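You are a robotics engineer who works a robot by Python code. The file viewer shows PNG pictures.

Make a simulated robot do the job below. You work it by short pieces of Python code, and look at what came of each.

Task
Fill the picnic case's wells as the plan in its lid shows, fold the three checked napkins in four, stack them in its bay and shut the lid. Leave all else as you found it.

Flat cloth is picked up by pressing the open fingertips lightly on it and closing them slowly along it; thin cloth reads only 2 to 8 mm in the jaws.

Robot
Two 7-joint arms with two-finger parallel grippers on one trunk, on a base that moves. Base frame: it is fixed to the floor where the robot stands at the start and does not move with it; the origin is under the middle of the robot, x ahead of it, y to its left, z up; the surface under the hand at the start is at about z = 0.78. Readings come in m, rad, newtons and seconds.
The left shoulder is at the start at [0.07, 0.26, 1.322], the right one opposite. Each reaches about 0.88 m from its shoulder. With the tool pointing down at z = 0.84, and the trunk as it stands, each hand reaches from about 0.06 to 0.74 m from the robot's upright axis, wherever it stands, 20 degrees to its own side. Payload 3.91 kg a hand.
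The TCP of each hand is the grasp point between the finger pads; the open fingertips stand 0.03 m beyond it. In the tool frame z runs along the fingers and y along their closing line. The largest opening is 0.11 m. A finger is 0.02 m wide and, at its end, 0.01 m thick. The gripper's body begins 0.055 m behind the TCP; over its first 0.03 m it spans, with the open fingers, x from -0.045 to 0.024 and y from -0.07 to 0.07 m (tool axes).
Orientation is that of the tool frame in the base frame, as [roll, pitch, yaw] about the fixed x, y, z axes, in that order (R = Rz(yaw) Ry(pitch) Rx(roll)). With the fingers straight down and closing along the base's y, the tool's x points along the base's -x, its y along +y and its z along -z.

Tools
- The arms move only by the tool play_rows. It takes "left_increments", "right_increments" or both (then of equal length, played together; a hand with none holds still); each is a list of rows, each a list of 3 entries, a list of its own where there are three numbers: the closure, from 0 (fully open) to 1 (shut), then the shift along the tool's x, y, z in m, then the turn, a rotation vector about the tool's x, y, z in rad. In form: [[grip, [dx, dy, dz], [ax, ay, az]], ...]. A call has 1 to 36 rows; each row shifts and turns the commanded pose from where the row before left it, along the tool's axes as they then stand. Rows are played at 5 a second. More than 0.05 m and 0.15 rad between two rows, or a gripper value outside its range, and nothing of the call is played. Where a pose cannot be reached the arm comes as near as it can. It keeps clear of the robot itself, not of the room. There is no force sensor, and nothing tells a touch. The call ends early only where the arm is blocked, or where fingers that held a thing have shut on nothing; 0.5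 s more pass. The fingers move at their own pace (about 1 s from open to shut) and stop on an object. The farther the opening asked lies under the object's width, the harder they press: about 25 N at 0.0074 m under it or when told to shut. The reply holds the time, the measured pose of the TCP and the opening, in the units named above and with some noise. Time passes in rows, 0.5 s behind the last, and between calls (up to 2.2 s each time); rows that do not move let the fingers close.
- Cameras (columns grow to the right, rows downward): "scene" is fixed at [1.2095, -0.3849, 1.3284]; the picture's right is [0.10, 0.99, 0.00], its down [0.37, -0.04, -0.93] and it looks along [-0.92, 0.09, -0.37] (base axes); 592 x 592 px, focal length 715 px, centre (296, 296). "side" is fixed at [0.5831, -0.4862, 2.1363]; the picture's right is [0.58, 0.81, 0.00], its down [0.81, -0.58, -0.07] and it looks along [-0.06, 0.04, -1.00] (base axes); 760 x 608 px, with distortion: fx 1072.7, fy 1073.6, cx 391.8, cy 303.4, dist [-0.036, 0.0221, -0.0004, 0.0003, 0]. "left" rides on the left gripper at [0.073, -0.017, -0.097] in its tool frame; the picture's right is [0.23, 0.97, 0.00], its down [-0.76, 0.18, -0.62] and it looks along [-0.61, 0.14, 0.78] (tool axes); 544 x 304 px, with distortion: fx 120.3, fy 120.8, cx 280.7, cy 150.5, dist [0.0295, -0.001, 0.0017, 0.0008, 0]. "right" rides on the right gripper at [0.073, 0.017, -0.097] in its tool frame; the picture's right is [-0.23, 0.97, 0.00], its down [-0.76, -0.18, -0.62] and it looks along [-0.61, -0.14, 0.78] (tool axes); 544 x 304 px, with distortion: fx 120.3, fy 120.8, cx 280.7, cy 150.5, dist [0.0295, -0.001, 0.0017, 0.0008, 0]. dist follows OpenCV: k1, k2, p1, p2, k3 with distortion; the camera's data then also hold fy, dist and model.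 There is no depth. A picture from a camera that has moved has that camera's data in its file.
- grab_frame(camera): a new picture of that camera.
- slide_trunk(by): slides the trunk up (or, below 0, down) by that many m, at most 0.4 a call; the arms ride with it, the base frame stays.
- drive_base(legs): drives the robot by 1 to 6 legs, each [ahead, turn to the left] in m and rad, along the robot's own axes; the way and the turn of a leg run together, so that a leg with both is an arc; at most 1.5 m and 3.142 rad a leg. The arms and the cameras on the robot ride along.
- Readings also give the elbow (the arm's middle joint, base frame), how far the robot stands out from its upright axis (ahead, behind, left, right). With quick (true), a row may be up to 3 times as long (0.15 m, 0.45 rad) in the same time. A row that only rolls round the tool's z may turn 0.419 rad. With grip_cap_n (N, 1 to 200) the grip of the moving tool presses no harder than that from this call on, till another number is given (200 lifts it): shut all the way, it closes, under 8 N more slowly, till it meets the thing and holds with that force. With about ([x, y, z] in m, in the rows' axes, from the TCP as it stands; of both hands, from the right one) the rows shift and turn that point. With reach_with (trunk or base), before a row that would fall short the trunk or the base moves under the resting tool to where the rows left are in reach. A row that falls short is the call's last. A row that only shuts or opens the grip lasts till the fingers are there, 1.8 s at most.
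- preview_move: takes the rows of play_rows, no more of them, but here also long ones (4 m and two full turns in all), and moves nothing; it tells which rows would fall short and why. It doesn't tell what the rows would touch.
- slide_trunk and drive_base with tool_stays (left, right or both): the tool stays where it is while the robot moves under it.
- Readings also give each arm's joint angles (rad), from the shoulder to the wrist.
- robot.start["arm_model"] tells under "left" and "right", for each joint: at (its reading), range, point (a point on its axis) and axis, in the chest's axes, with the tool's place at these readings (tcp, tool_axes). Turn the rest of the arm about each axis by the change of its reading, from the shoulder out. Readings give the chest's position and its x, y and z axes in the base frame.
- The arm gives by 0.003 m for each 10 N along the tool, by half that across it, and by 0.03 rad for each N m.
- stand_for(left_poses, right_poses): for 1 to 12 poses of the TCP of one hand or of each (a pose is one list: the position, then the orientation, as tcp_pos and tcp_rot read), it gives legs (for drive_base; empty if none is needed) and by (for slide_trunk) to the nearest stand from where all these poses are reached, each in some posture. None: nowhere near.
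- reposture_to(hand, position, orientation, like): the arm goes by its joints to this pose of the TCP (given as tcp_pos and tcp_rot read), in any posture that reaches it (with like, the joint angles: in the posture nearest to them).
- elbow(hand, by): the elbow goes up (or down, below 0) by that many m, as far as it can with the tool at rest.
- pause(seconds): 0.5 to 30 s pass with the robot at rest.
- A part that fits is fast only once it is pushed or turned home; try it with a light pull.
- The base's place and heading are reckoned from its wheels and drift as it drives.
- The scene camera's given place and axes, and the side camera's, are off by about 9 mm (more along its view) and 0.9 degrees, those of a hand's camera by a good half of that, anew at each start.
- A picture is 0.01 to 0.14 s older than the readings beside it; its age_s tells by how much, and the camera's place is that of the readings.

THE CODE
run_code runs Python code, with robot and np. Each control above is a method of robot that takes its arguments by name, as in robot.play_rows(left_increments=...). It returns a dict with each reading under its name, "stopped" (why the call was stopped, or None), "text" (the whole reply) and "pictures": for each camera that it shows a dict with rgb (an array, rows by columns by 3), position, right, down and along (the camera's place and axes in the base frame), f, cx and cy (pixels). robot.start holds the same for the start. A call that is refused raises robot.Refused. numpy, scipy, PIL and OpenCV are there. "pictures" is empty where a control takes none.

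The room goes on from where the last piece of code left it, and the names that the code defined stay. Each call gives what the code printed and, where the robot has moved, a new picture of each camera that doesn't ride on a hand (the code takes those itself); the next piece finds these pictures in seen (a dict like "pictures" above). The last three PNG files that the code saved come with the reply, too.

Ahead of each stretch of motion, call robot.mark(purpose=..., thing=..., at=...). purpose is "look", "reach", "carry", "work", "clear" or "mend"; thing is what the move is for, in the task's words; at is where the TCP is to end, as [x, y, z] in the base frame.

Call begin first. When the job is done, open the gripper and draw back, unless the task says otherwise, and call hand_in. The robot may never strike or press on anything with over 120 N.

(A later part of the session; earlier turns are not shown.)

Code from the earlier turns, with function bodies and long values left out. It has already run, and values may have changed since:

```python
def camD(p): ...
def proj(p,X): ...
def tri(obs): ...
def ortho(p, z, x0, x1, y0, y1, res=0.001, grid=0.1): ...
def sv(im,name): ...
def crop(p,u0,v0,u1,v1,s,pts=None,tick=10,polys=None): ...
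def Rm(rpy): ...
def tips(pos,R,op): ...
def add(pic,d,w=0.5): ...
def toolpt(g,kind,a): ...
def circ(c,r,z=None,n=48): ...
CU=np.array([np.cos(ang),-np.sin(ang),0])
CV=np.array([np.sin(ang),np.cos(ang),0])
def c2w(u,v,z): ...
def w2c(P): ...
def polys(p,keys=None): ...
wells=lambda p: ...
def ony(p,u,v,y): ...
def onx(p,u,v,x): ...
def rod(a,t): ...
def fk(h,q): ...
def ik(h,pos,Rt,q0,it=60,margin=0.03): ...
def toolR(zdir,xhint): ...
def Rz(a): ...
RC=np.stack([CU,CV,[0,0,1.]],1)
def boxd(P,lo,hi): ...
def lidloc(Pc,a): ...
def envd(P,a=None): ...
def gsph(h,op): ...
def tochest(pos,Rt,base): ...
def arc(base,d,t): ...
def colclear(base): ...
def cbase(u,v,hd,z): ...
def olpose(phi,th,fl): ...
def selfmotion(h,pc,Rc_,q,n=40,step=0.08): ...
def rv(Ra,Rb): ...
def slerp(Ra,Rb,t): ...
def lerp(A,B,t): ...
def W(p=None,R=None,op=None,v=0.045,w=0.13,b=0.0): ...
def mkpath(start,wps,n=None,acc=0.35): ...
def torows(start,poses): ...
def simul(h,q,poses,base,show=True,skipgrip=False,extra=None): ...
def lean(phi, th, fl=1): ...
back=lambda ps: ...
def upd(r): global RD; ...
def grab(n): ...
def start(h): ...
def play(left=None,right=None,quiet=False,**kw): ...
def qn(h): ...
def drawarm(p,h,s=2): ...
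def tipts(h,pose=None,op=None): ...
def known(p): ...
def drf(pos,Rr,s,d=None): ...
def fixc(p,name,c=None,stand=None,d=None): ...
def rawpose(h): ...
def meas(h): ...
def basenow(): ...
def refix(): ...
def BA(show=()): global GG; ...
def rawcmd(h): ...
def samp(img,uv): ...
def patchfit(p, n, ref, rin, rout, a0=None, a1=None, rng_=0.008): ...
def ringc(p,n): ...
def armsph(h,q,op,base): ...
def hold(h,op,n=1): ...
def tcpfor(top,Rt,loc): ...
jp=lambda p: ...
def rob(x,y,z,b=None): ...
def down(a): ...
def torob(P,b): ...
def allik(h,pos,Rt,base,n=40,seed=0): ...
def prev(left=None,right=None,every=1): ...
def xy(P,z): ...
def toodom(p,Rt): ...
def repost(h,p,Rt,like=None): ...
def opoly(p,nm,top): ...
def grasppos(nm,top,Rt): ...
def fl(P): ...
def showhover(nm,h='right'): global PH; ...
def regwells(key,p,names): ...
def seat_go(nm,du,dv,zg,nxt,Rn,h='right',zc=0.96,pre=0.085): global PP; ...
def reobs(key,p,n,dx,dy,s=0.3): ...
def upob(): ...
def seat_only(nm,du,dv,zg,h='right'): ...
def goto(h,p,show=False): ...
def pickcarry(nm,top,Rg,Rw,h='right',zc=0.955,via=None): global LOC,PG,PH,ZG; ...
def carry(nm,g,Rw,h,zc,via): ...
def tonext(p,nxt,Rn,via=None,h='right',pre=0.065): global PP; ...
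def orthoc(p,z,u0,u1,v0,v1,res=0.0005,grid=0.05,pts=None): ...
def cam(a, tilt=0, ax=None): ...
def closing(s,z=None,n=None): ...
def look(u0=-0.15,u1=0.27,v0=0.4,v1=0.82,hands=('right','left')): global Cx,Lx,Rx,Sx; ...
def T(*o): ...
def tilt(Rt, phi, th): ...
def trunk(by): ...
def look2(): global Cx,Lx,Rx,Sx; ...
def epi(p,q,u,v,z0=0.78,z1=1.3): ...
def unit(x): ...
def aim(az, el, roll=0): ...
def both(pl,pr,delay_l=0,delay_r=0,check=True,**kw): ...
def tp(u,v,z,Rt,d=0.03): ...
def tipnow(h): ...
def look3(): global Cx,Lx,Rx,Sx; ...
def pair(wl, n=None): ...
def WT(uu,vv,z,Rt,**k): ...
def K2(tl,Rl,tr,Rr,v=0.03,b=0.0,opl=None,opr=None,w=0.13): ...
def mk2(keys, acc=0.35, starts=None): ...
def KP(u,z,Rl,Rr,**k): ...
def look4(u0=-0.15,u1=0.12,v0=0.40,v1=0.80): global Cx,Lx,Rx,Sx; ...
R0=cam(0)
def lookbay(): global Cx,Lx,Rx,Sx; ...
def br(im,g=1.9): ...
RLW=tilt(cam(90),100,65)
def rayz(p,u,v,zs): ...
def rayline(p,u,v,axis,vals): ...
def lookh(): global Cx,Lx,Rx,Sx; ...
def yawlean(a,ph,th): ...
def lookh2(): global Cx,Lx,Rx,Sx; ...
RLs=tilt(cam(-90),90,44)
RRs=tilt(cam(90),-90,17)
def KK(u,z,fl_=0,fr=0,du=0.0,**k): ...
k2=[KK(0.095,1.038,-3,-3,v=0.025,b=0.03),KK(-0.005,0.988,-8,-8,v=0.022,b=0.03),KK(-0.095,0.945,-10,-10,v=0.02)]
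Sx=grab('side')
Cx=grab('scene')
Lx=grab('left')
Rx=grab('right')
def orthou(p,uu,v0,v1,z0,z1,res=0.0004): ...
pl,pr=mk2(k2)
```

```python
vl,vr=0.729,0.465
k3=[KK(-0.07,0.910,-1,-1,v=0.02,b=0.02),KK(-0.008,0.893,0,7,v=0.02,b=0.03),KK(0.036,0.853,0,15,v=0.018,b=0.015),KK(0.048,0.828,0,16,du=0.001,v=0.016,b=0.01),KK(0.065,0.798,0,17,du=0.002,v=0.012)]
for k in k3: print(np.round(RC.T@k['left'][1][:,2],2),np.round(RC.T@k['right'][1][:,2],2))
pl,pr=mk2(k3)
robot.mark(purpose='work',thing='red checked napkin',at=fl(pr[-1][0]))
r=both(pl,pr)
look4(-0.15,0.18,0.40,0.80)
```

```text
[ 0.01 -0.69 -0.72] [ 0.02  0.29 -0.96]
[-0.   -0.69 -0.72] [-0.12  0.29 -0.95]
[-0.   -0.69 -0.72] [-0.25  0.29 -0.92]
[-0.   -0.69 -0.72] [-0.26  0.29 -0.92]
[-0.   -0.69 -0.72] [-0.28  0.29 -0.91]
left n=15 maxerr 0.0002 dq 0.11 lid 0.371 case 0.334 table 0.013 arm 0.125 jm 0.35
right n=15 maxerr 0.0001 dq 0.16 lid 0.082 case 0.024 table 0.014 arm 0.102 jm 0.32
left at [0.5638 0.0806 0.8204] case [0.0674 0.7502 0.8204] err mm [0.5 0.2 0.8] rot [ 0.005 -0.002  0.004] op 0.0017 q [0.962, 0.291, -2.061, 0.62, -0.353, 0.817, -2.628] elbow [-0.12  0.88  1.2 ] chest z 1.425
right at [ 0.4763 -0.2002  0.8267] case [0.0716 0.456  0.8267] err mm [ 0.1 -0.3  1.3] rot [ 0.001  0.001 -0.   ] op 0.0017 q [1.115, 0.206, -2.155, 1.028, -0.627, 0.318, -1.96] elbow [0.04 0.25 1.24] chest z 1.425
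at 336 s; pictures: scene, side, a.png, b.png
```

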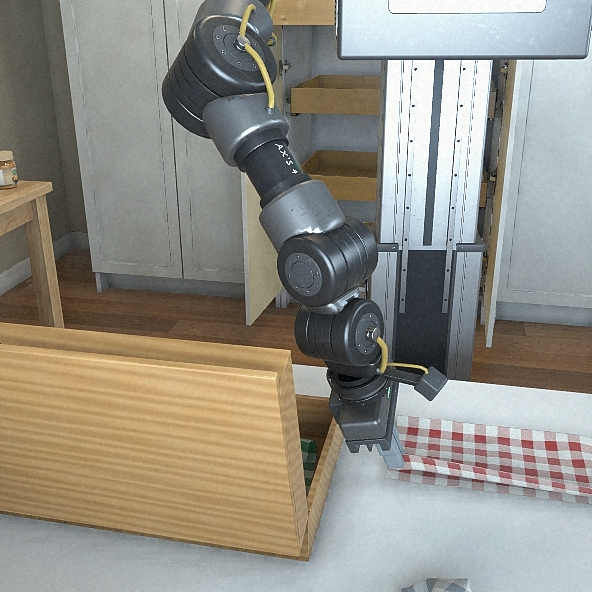

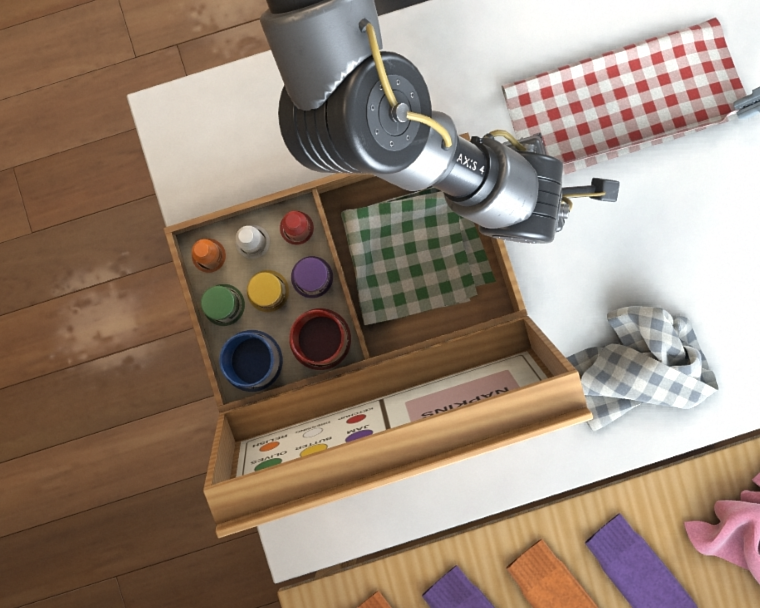

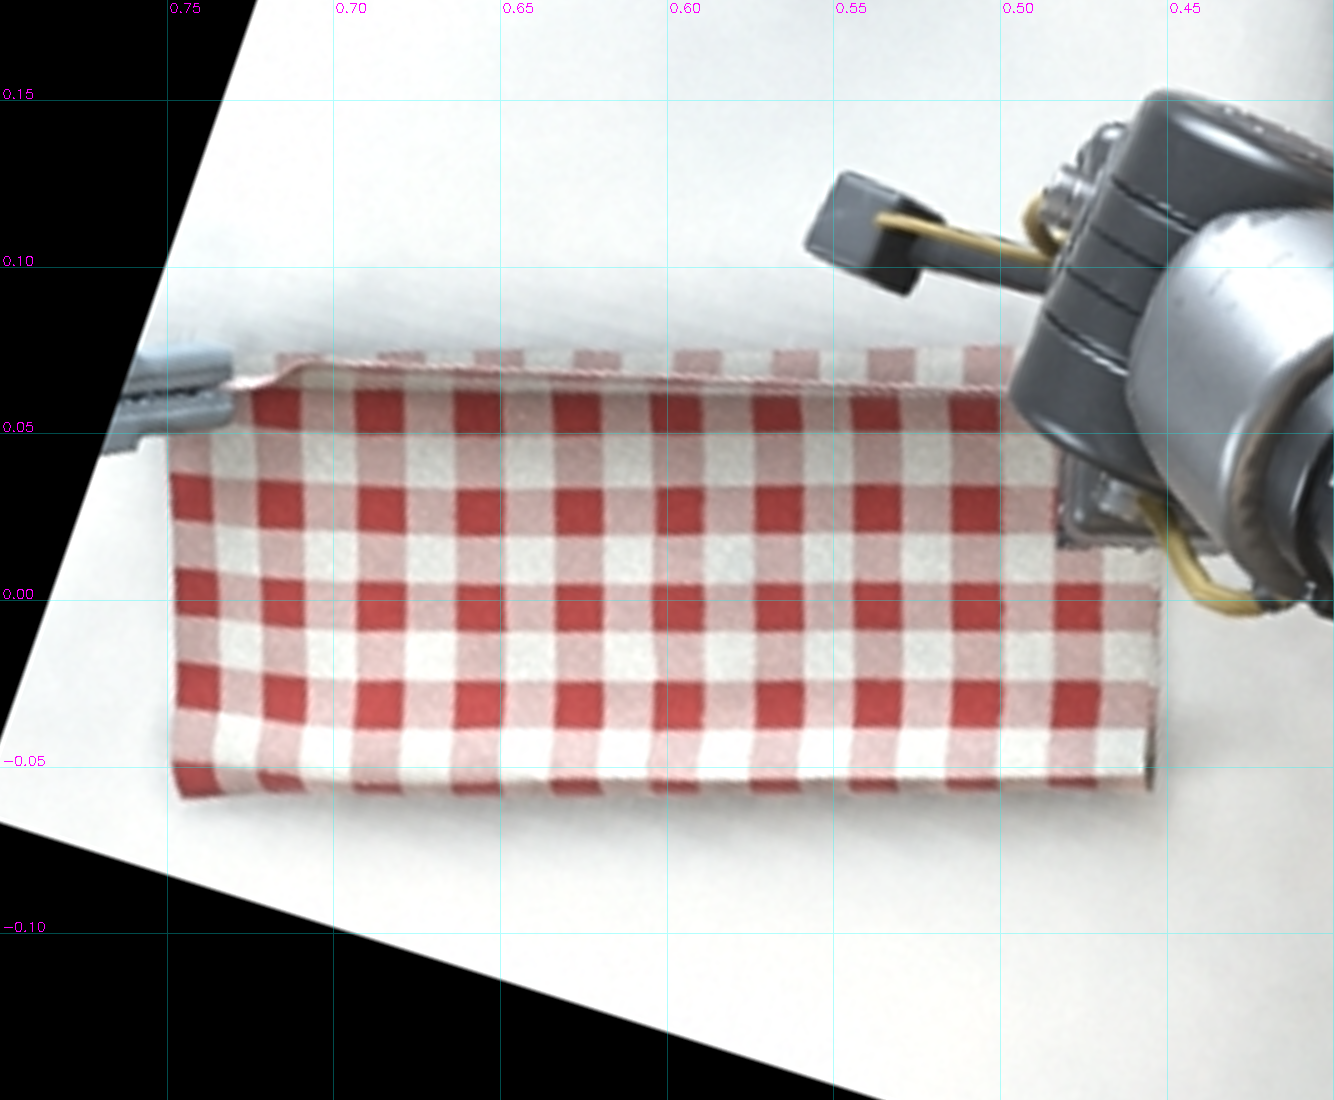

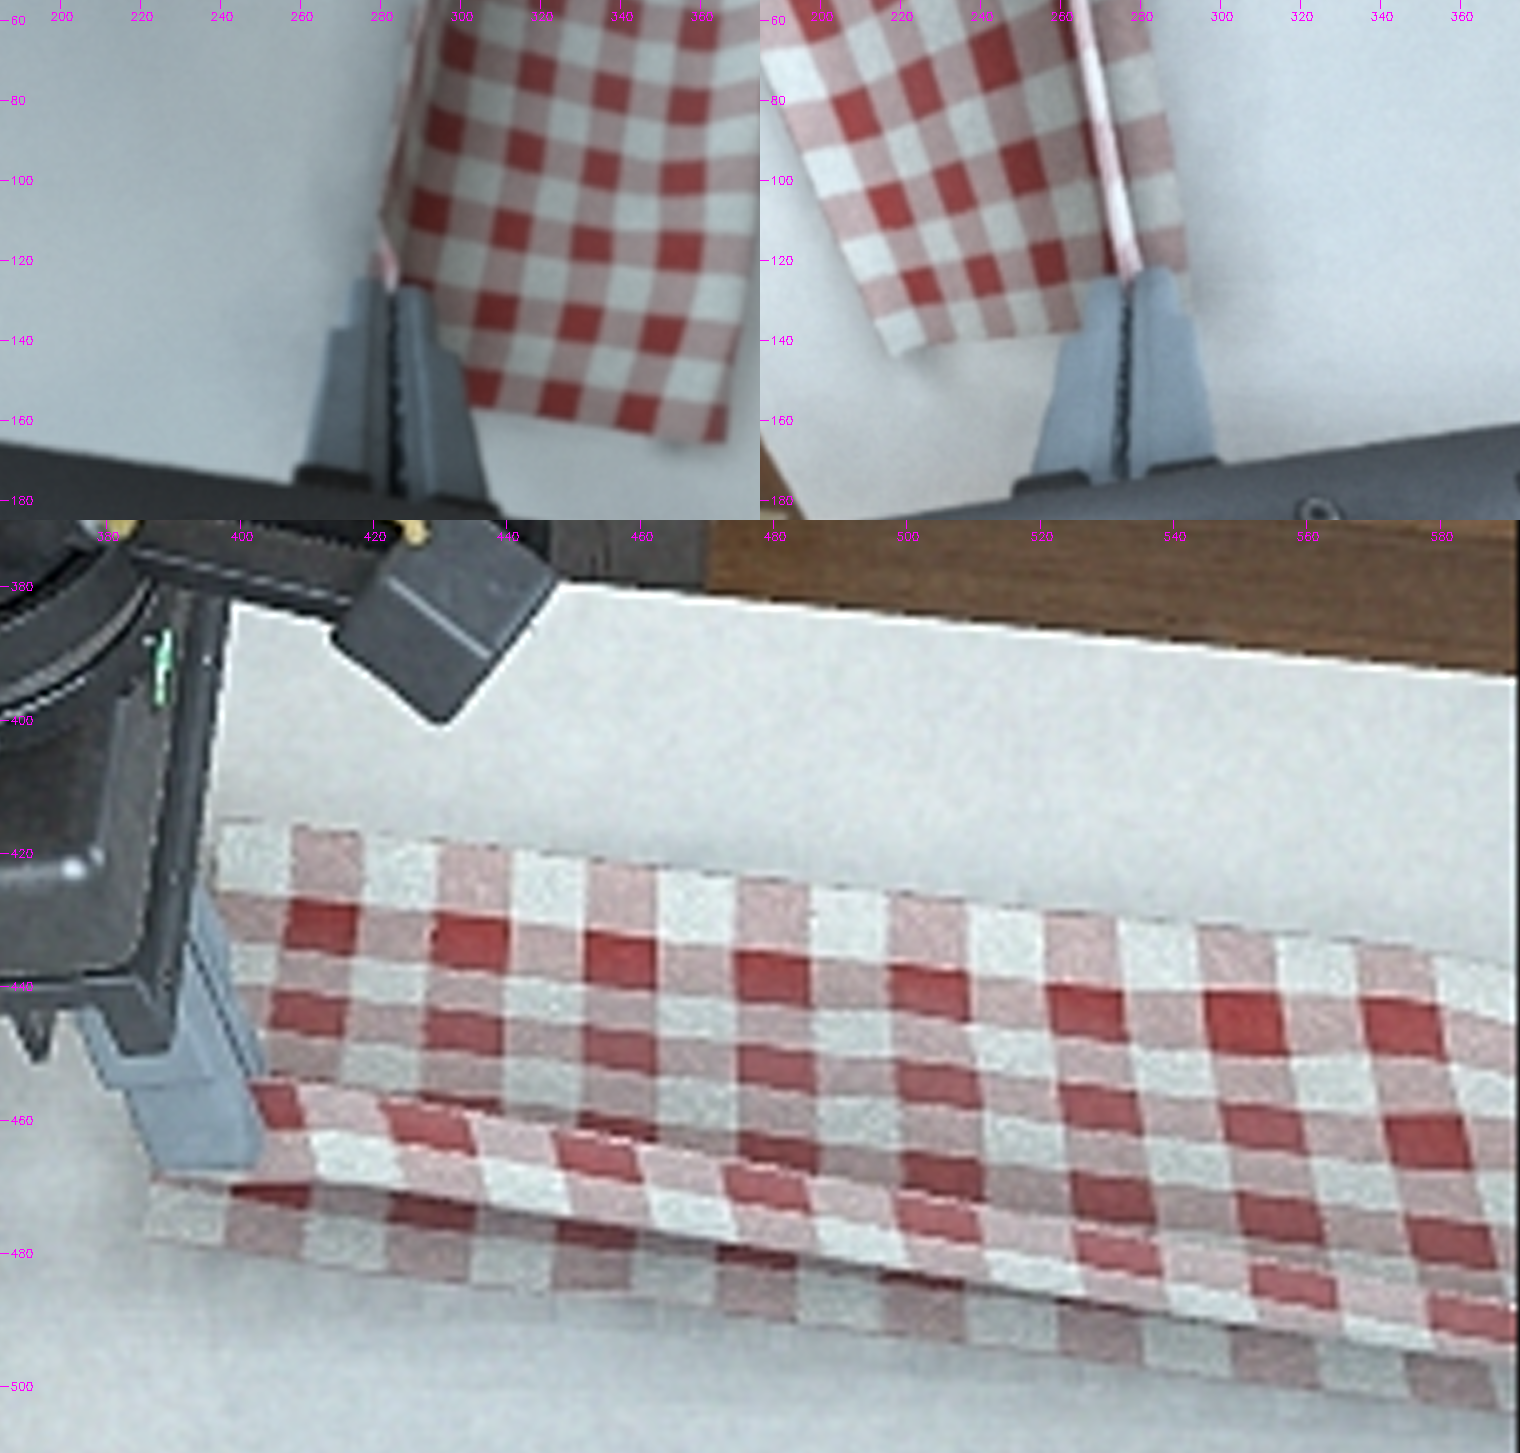

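```python
k4=[KK(0.0505,0.7965,10,27,du=0.003,v=0.008,w=0.06)]
pl,pr=mk2(k4)
robot.mark(purpose='work',thing='red checked napkin',at=fl(pr[-1][0]))
r=both(pl,pr)
look4(-0.15,0.18,0.40,0.80)
```

```text
left n=4 maxerr 0.0002 dq 0.09 lid 0.373 case 0.334 table 0.010 arm 0.123 jm 0.30
right n=4 maxerr 0.0001 dq 0.09 lid 0.077 case 0.018 table 0.011 arm 0.078 jm 0.36
left at [0.5552 0.0836 0.8186] case [0.0583 0.7503 0.8186] err mm [1.2 0.1 0.8] rot [-0.001 -0.002 -0.002] op 0.0017 q [0.932, 0.154, -2.218, 0.333, -0.368, 1.093, -2.48] elbow [-0.11  0.84  1.18] chest z 1.4249
right at [ 0.4663 -0.1969  0.824 ] case [0.061 0.456 0.824] err mm [ 0.4 -0.4  1.9] rot [0.003 0.003 0.002] op 0.0017 q [1.082, 0.122, -2.201, 0.813, -0.689, 0.604, -1.979] elbow [0.03 0.28 1.23] chest z 1.4249
at 338 s; pictures: scene, side, a.png, b.png
```

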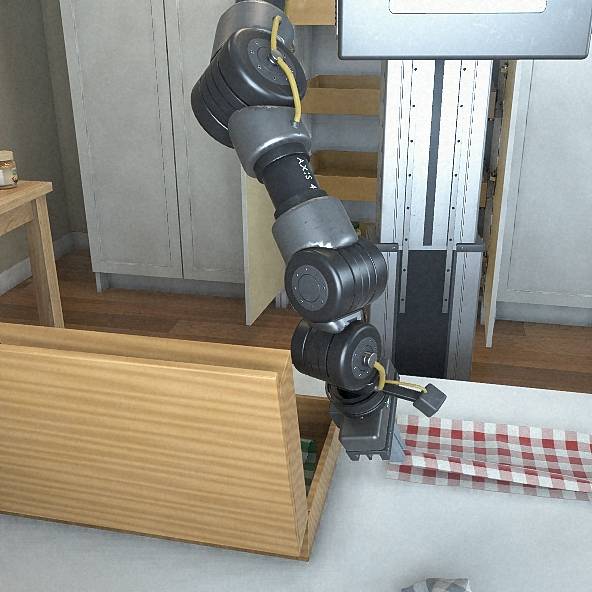

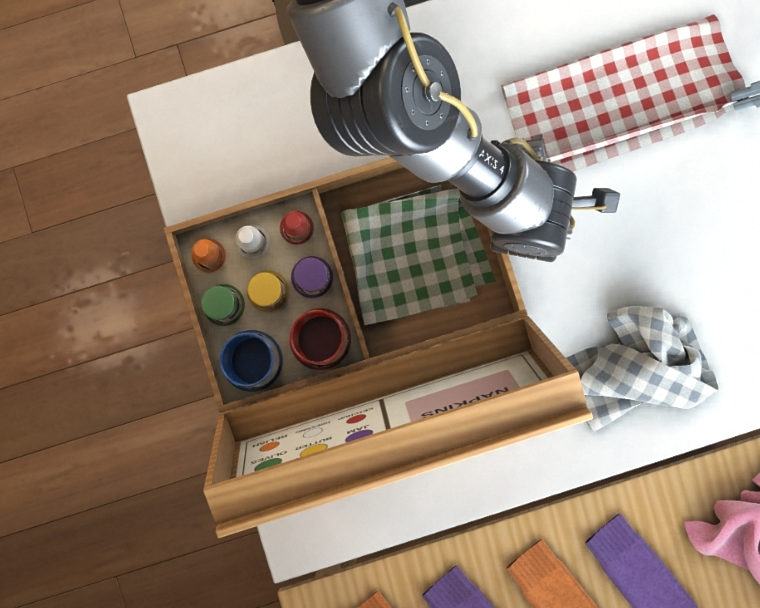

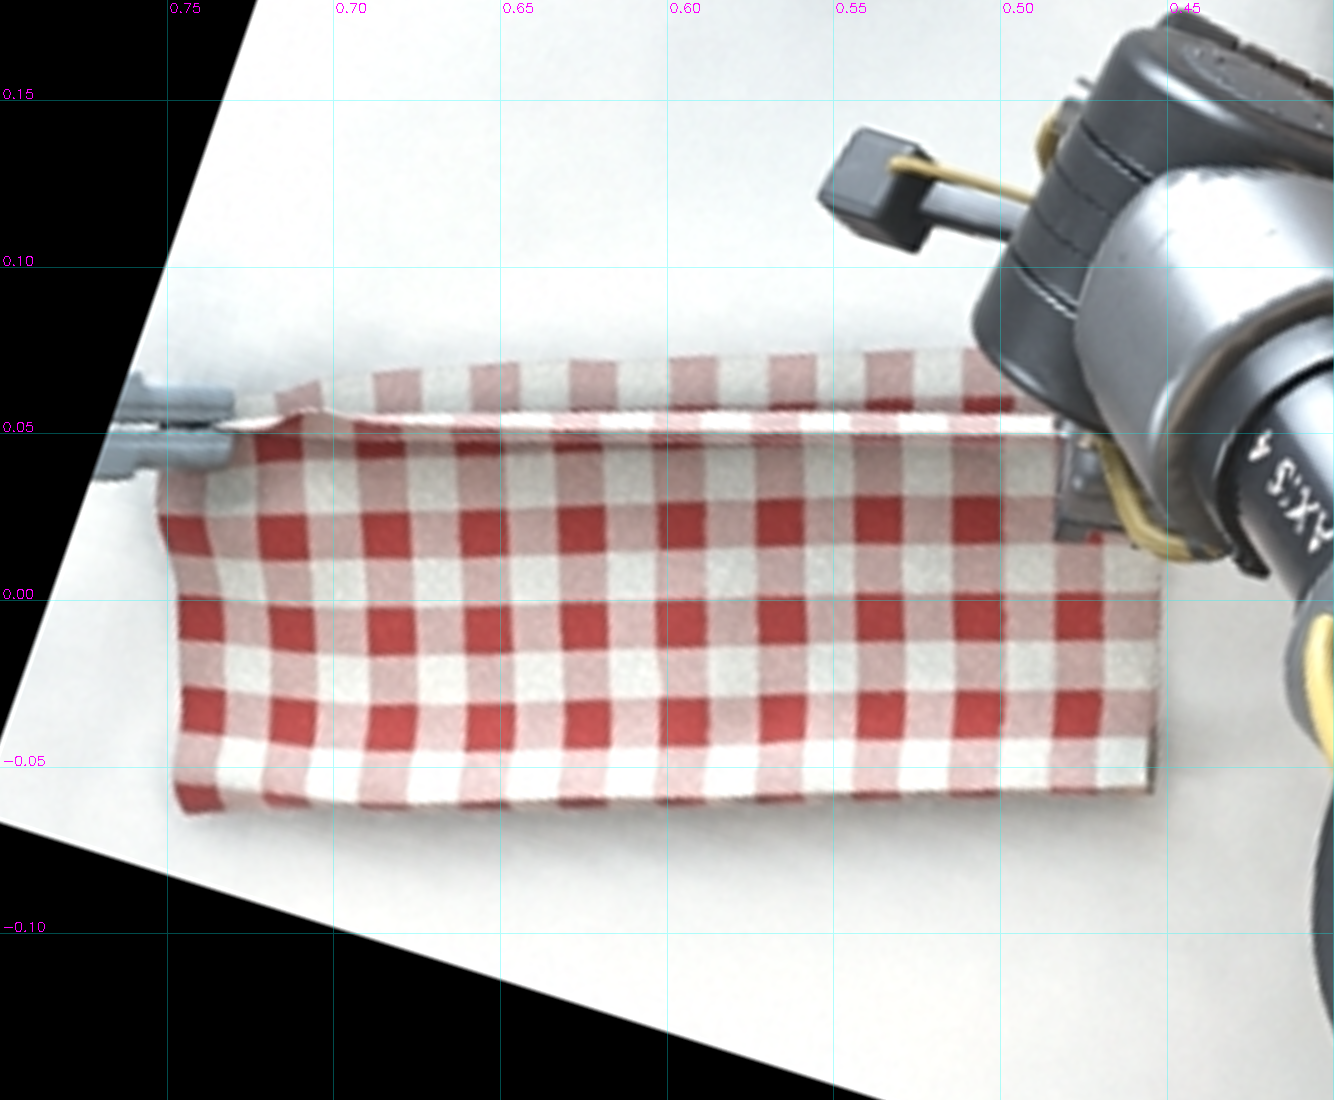

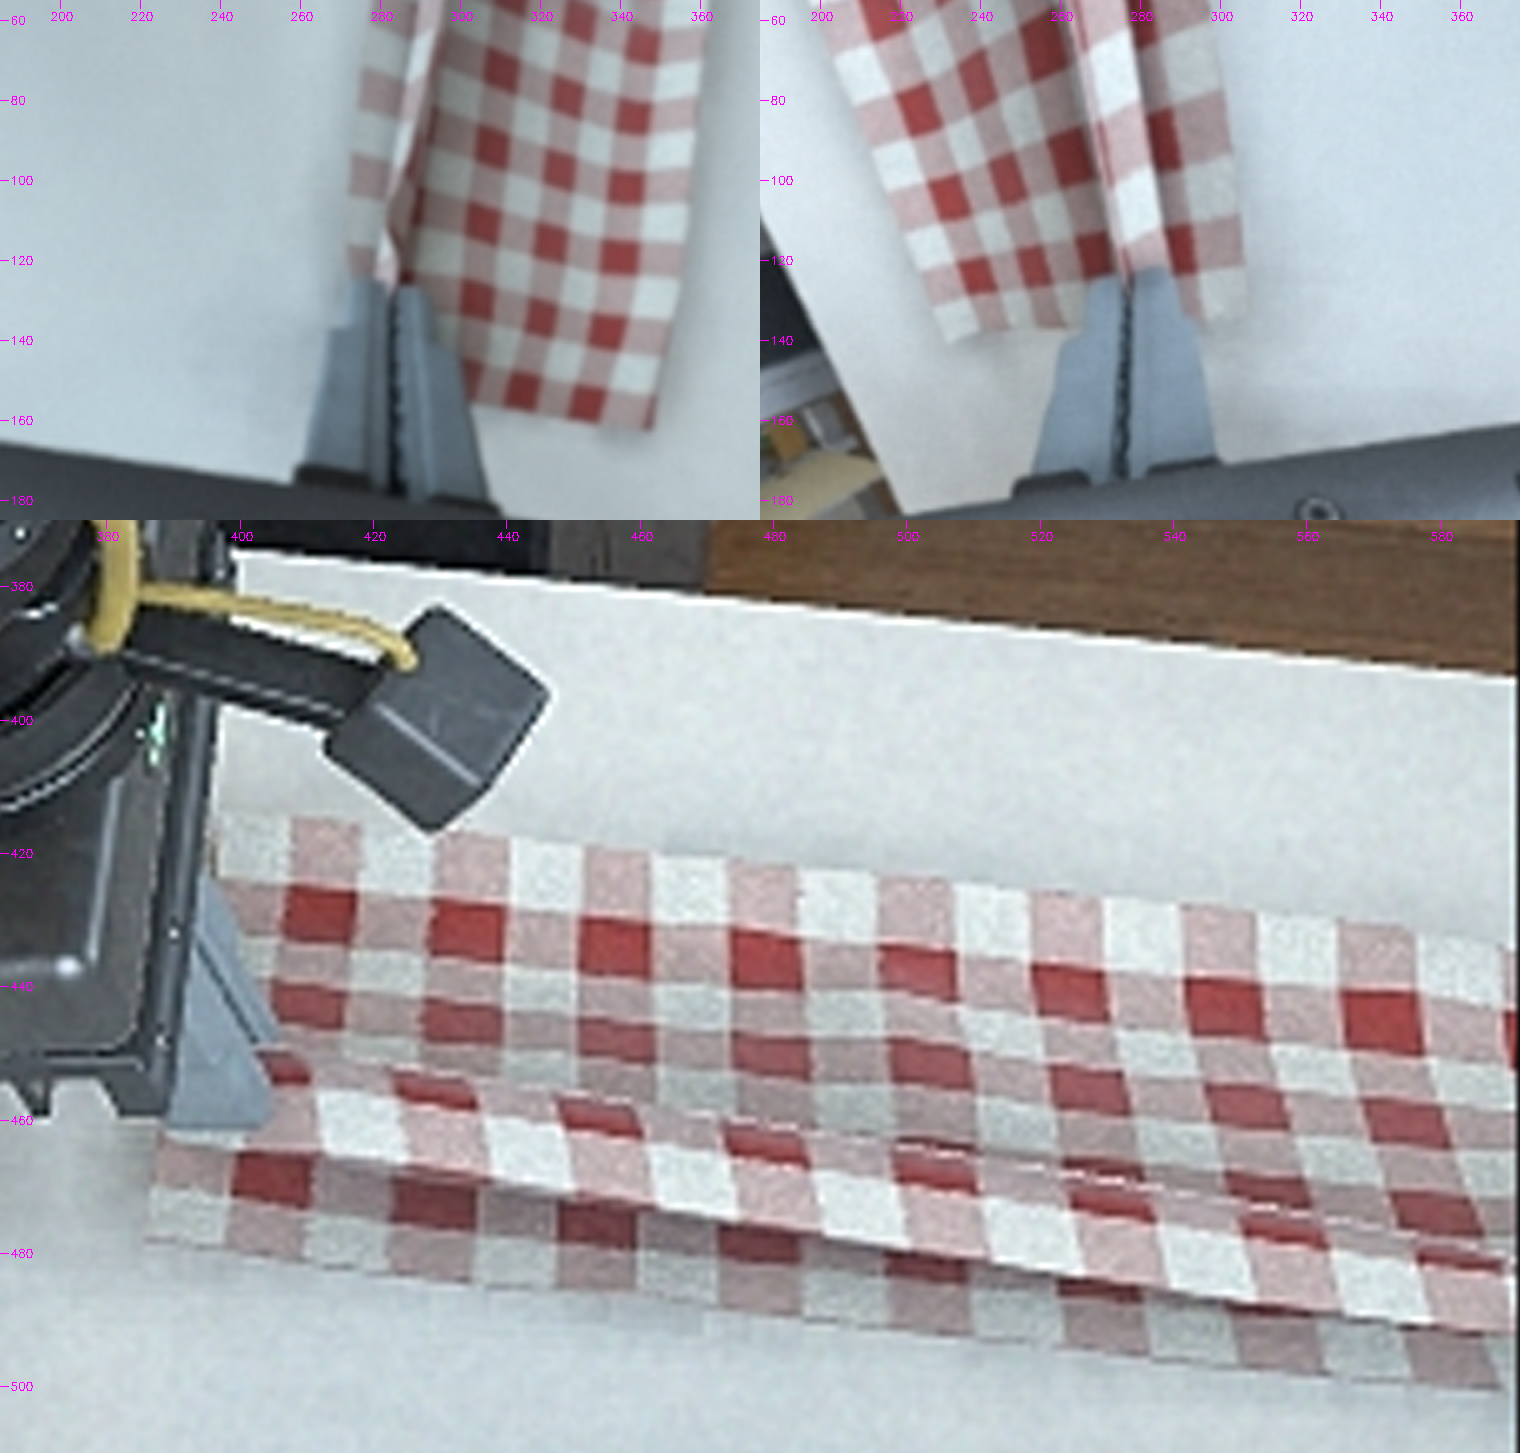

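```python
sv(br(orthoc(Sx,0.797,0.0,0.24,0.17,0.40,res=0.00025),0.7),'a.png')
sv(orthoc(Sx,0.795,0.22,0.44,0.39,0.63,res=0.00025),'b.png')
```

```text
at 338 s; pictures: a.png, b.png
```

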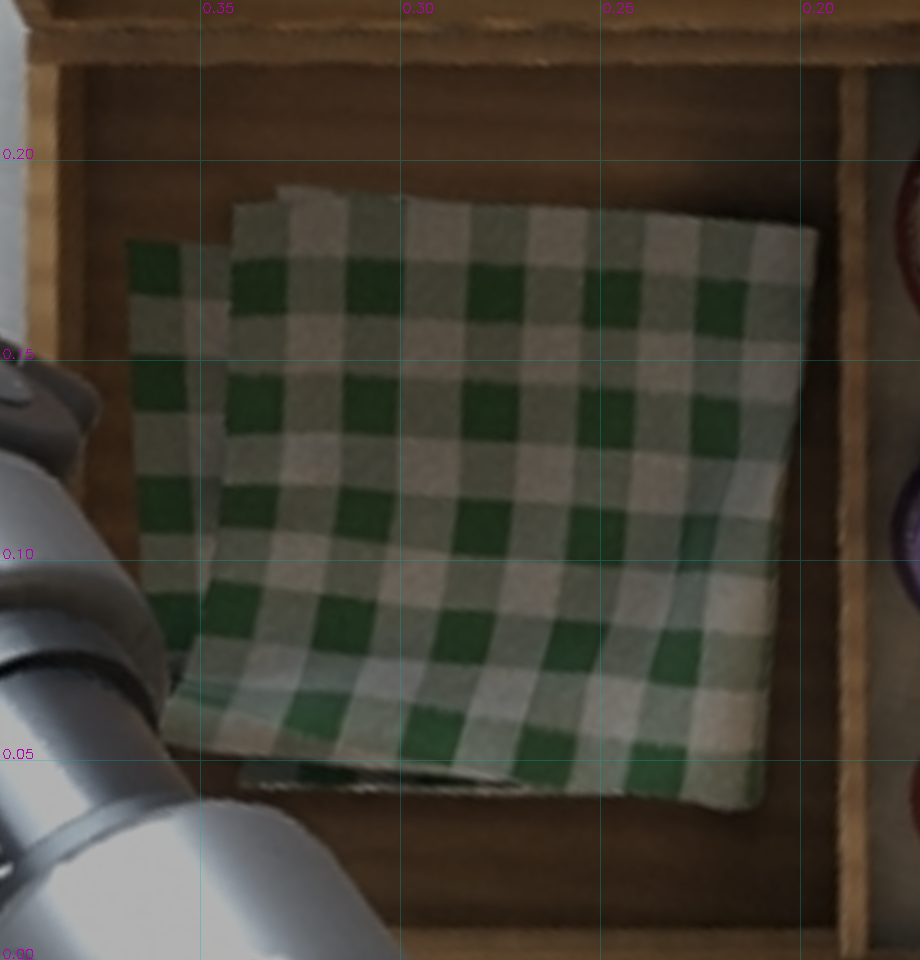

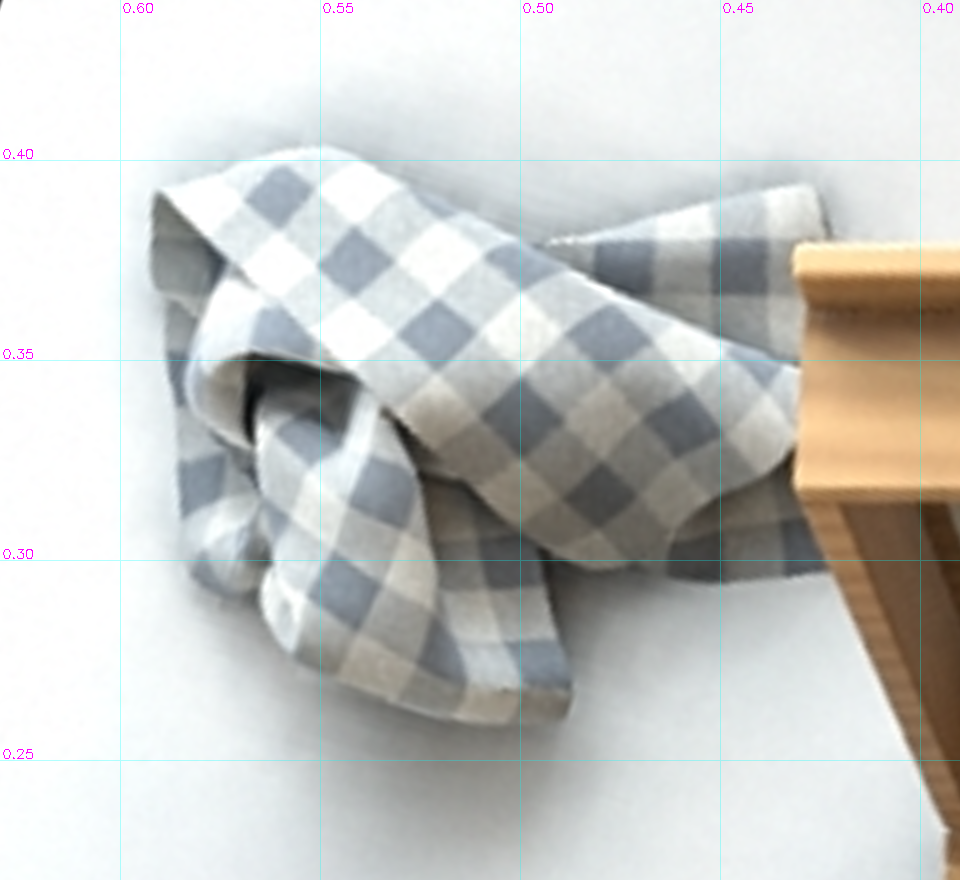

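```python
ks=[K2((0.058,vl,0.7975),tilt(RLs,0,10),(0.053,vr,0.7975),tilt(RRs,0,27),v=0.006,opl=0.014,opr=0.014),
    K2((0.078,vl+0.004,0.803),tilt(RLs,0,8),(0.074,vr,0.803),tilt(RRs,0,24),v=0.008,opl=0.028,opr=0.028),
    K2((0.088,vl+0.02,0.835),tilt(RLs,0,4),(0.082,vr+0.004,0.835),tilt(RRs,0,18),v=0.02,opl=0.03,opr=0.03)]
pl,pr=mk2(ks)
pl=pl+mkpath(pl[-1],[WT(0.08,0.775,0.92,RLs,op=0.036,v=0.03)])
pr=pr+mkpath(pr[-1],[WT(0.06,0.50,0.875,tilt(cam(60),-90,8),op=0.04,v=0.035,b=0.03),W(c2w(0.014,0.60,0.875),R0,op=0.06,v=0.03)])
print(len(pl),len(pr),np.round(RC.T@RLW,2),np.round(RC.T@RLs,2))
simul('left',qn('left'),pl,basenow(),show=False); simul('right',qn('right'),pr,basenow(),show=True)
print([round(x[2],3) for x in pr])
```

```text
11 21 [[ 0.1   0.98  0.16]
 [ 0.44  0.1  -0.89]
 [-0.89  0.16 -0.42]] [[ 0.   -1.   -0.  ]
 [-0.72 -0.   -0.69]
 [ 0.69  0.   -0.72]]
left n=11 maxerr 0.0282 dq 0.51 lid 0.366 case 0.334 table 0.010 arm 0.124 jm 0.03
0 [0.066 0.456 0.823] [ 1.08  0.11 -2.22  0.78 -0.69  0.63 -1.99] [0.    0.036 0.072 0.019 0.009 0.073 0.35 ]
3 [0.086 0.457 0.834] [ 1.12  0.13 -2.2   0.82 -0.68  0.56 -1.99] [0.    0.048 0.063 0.031 0.017 0.07  0.366]
6 [0.089 0.463 0.865] [ 1.19  0.23 -2.12  1.1  -0.69  0.3  -1.9 ] [0.    0.058 0.082 0.062 0.049 0.102 0.45 ]
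9 [0.071 0.484 0.89 ] [ 1.21  0.25 -2.02  1.37 -0.8  -0.09 -1.49] [0.    0.163 0.129 0.084 0.075 0.149 0.545]
12 [0.052 0.515 0.899] [ 1.19  0.15 -1.95  1.41 -0.96 -0.3  -1.01] [0.    0.14  0.172 0.106 0.086 0.196 0.503]
15 [0.035 0.552 0.889] [ 1.12  0.03 -1.87  1.28 -1.07 -0.35 -0.64] [0.    0.12  0.206 0.131 0.076 0.221 0.393]
18 [0.019 0.589 0.878] [ 1.05 -0.11 -1.8   1.08 -1.16 -0.38 -0.32] [0.    0.093 0.234 0.159 0.067 0.238 0.293]
20 [0.014 0.6   0.875] [ 1.03 -0.15 -1.78  1.01 -1.18 -0.38 -0.24] [0.    0.026 0.24  0.169 0.064 0.235 0.249]
right n=21 maxerr 0.0001 dq 0.17 lid 0.063 case 0.019 table 0.009 arm 0.068 jm 0.25
[np.float64(0.014), np.float64(0.02), np.float64(0.025), np.float64(0.028), np.float64(0.029), np.float64(0.03), np.float64(0.031), np.float64(0.032), np.float64(0.034), np.float64(0.037), np.float64(0.039), np.float64(0.041), np.float64(0.044), np.float64(0.046), np.float64(0.048), np.float64(0.051), np.float64(0.053), np.float64(0.056), np.float64(0.058), np.float64(0.059), np.float64(0.06)]
at 338 s; pictures: none, as the robot has not moved
```

```python
ks=[K2((0.058,vl,0.7975),tilt(RLs,0,7),(0.053,vr,0.7975),tilt(RRs,0,27),v=0.006,opl=0.014,opr=0.014),
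    K2((0.078,vl+0.004,0.803),tilt(RLs,0,1),(0.074,vr,0.803),tilt(RRs,0,24),v=0.008,opl=0.028,opr=0.028),
    K2((0.088,vl+0.02,0.835),tilt(RLs,0,-2),(0.082,vr+0.004,0.835),tilt(RRs,0,18),v=0.02,opl=0.03,opr=0.03)]
pl,pr=mk2(ks)
pl=[(start('left')[0],start('left')[1],0.014)]+[(a,b,max(c,0.014)) for a,b,c in pl]
pr=[(start('right')[0],start('right')[1],0.014)]+[(a,b,max(c,0.014)) for a,b,c in pr]
pl=pl+mkpath(pl[-1],[WT(0.08,0.775,0.92,RLs,op=0.036,v=0.03)])
pr=pr+mkpath(pr[-1],[WT(0.06,0.50,0.865,tilt(cam(60),-90,8),op=0.04,v=0.035,b=0.03),W(c2w(0.014,0.60,0.87),R0,op=0.06,v=0.03)])
robot.mark(purpose='reach',thing='red checked napkin',at=fl(pr[-1][0]))
r=both(pl,pr)
look4(-0.15,0.18,0.40,0.80)
sv(np.vstack([crop(Rx,100,40,460,220,4,tick=20),crop(Cx,364,370,592,510,6.6667,tick=20)[:,:1440]]),'c.png')
```

```text
left n=23 maxerr 0.0002 dq 0.11 lid 0.366 case 0.334 table 0.009 arm 0.123 jm 0.30
right n=23 maxerr 0.0001 dq 0.17 lid 0.062 case 0.018 table 0.008 arm 0.067 jm 0.25
left at [0.5914 0.1198 0.9418] case [0.0814 0.7959 0.9418] err mm [ 1.4 -0.4  0.2] rot [-0.004  0.     0.007] op 0.0357 q [1.227, 0.552, -2.021, 1.08, -0.508, 0.705, -2.597] elbow [-0.12  0.98  1.3 ] chest z 1.4249
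right at [ 0.4669 -0.0465  0.8715] case [0.0149 0.5992 0.8715] err mm [ 0.6 -1.1  1.5] rot [0.004 0.    0.003] op 0.0606 q [1.021, -0.148, -1.761, 0.997, -1.175, -0.396, -0.26] elbow [-0.01  0.38  1.23] chest z 1.4249
at 343 s; pictures: scene, side, a.png, b.png, c.png
```

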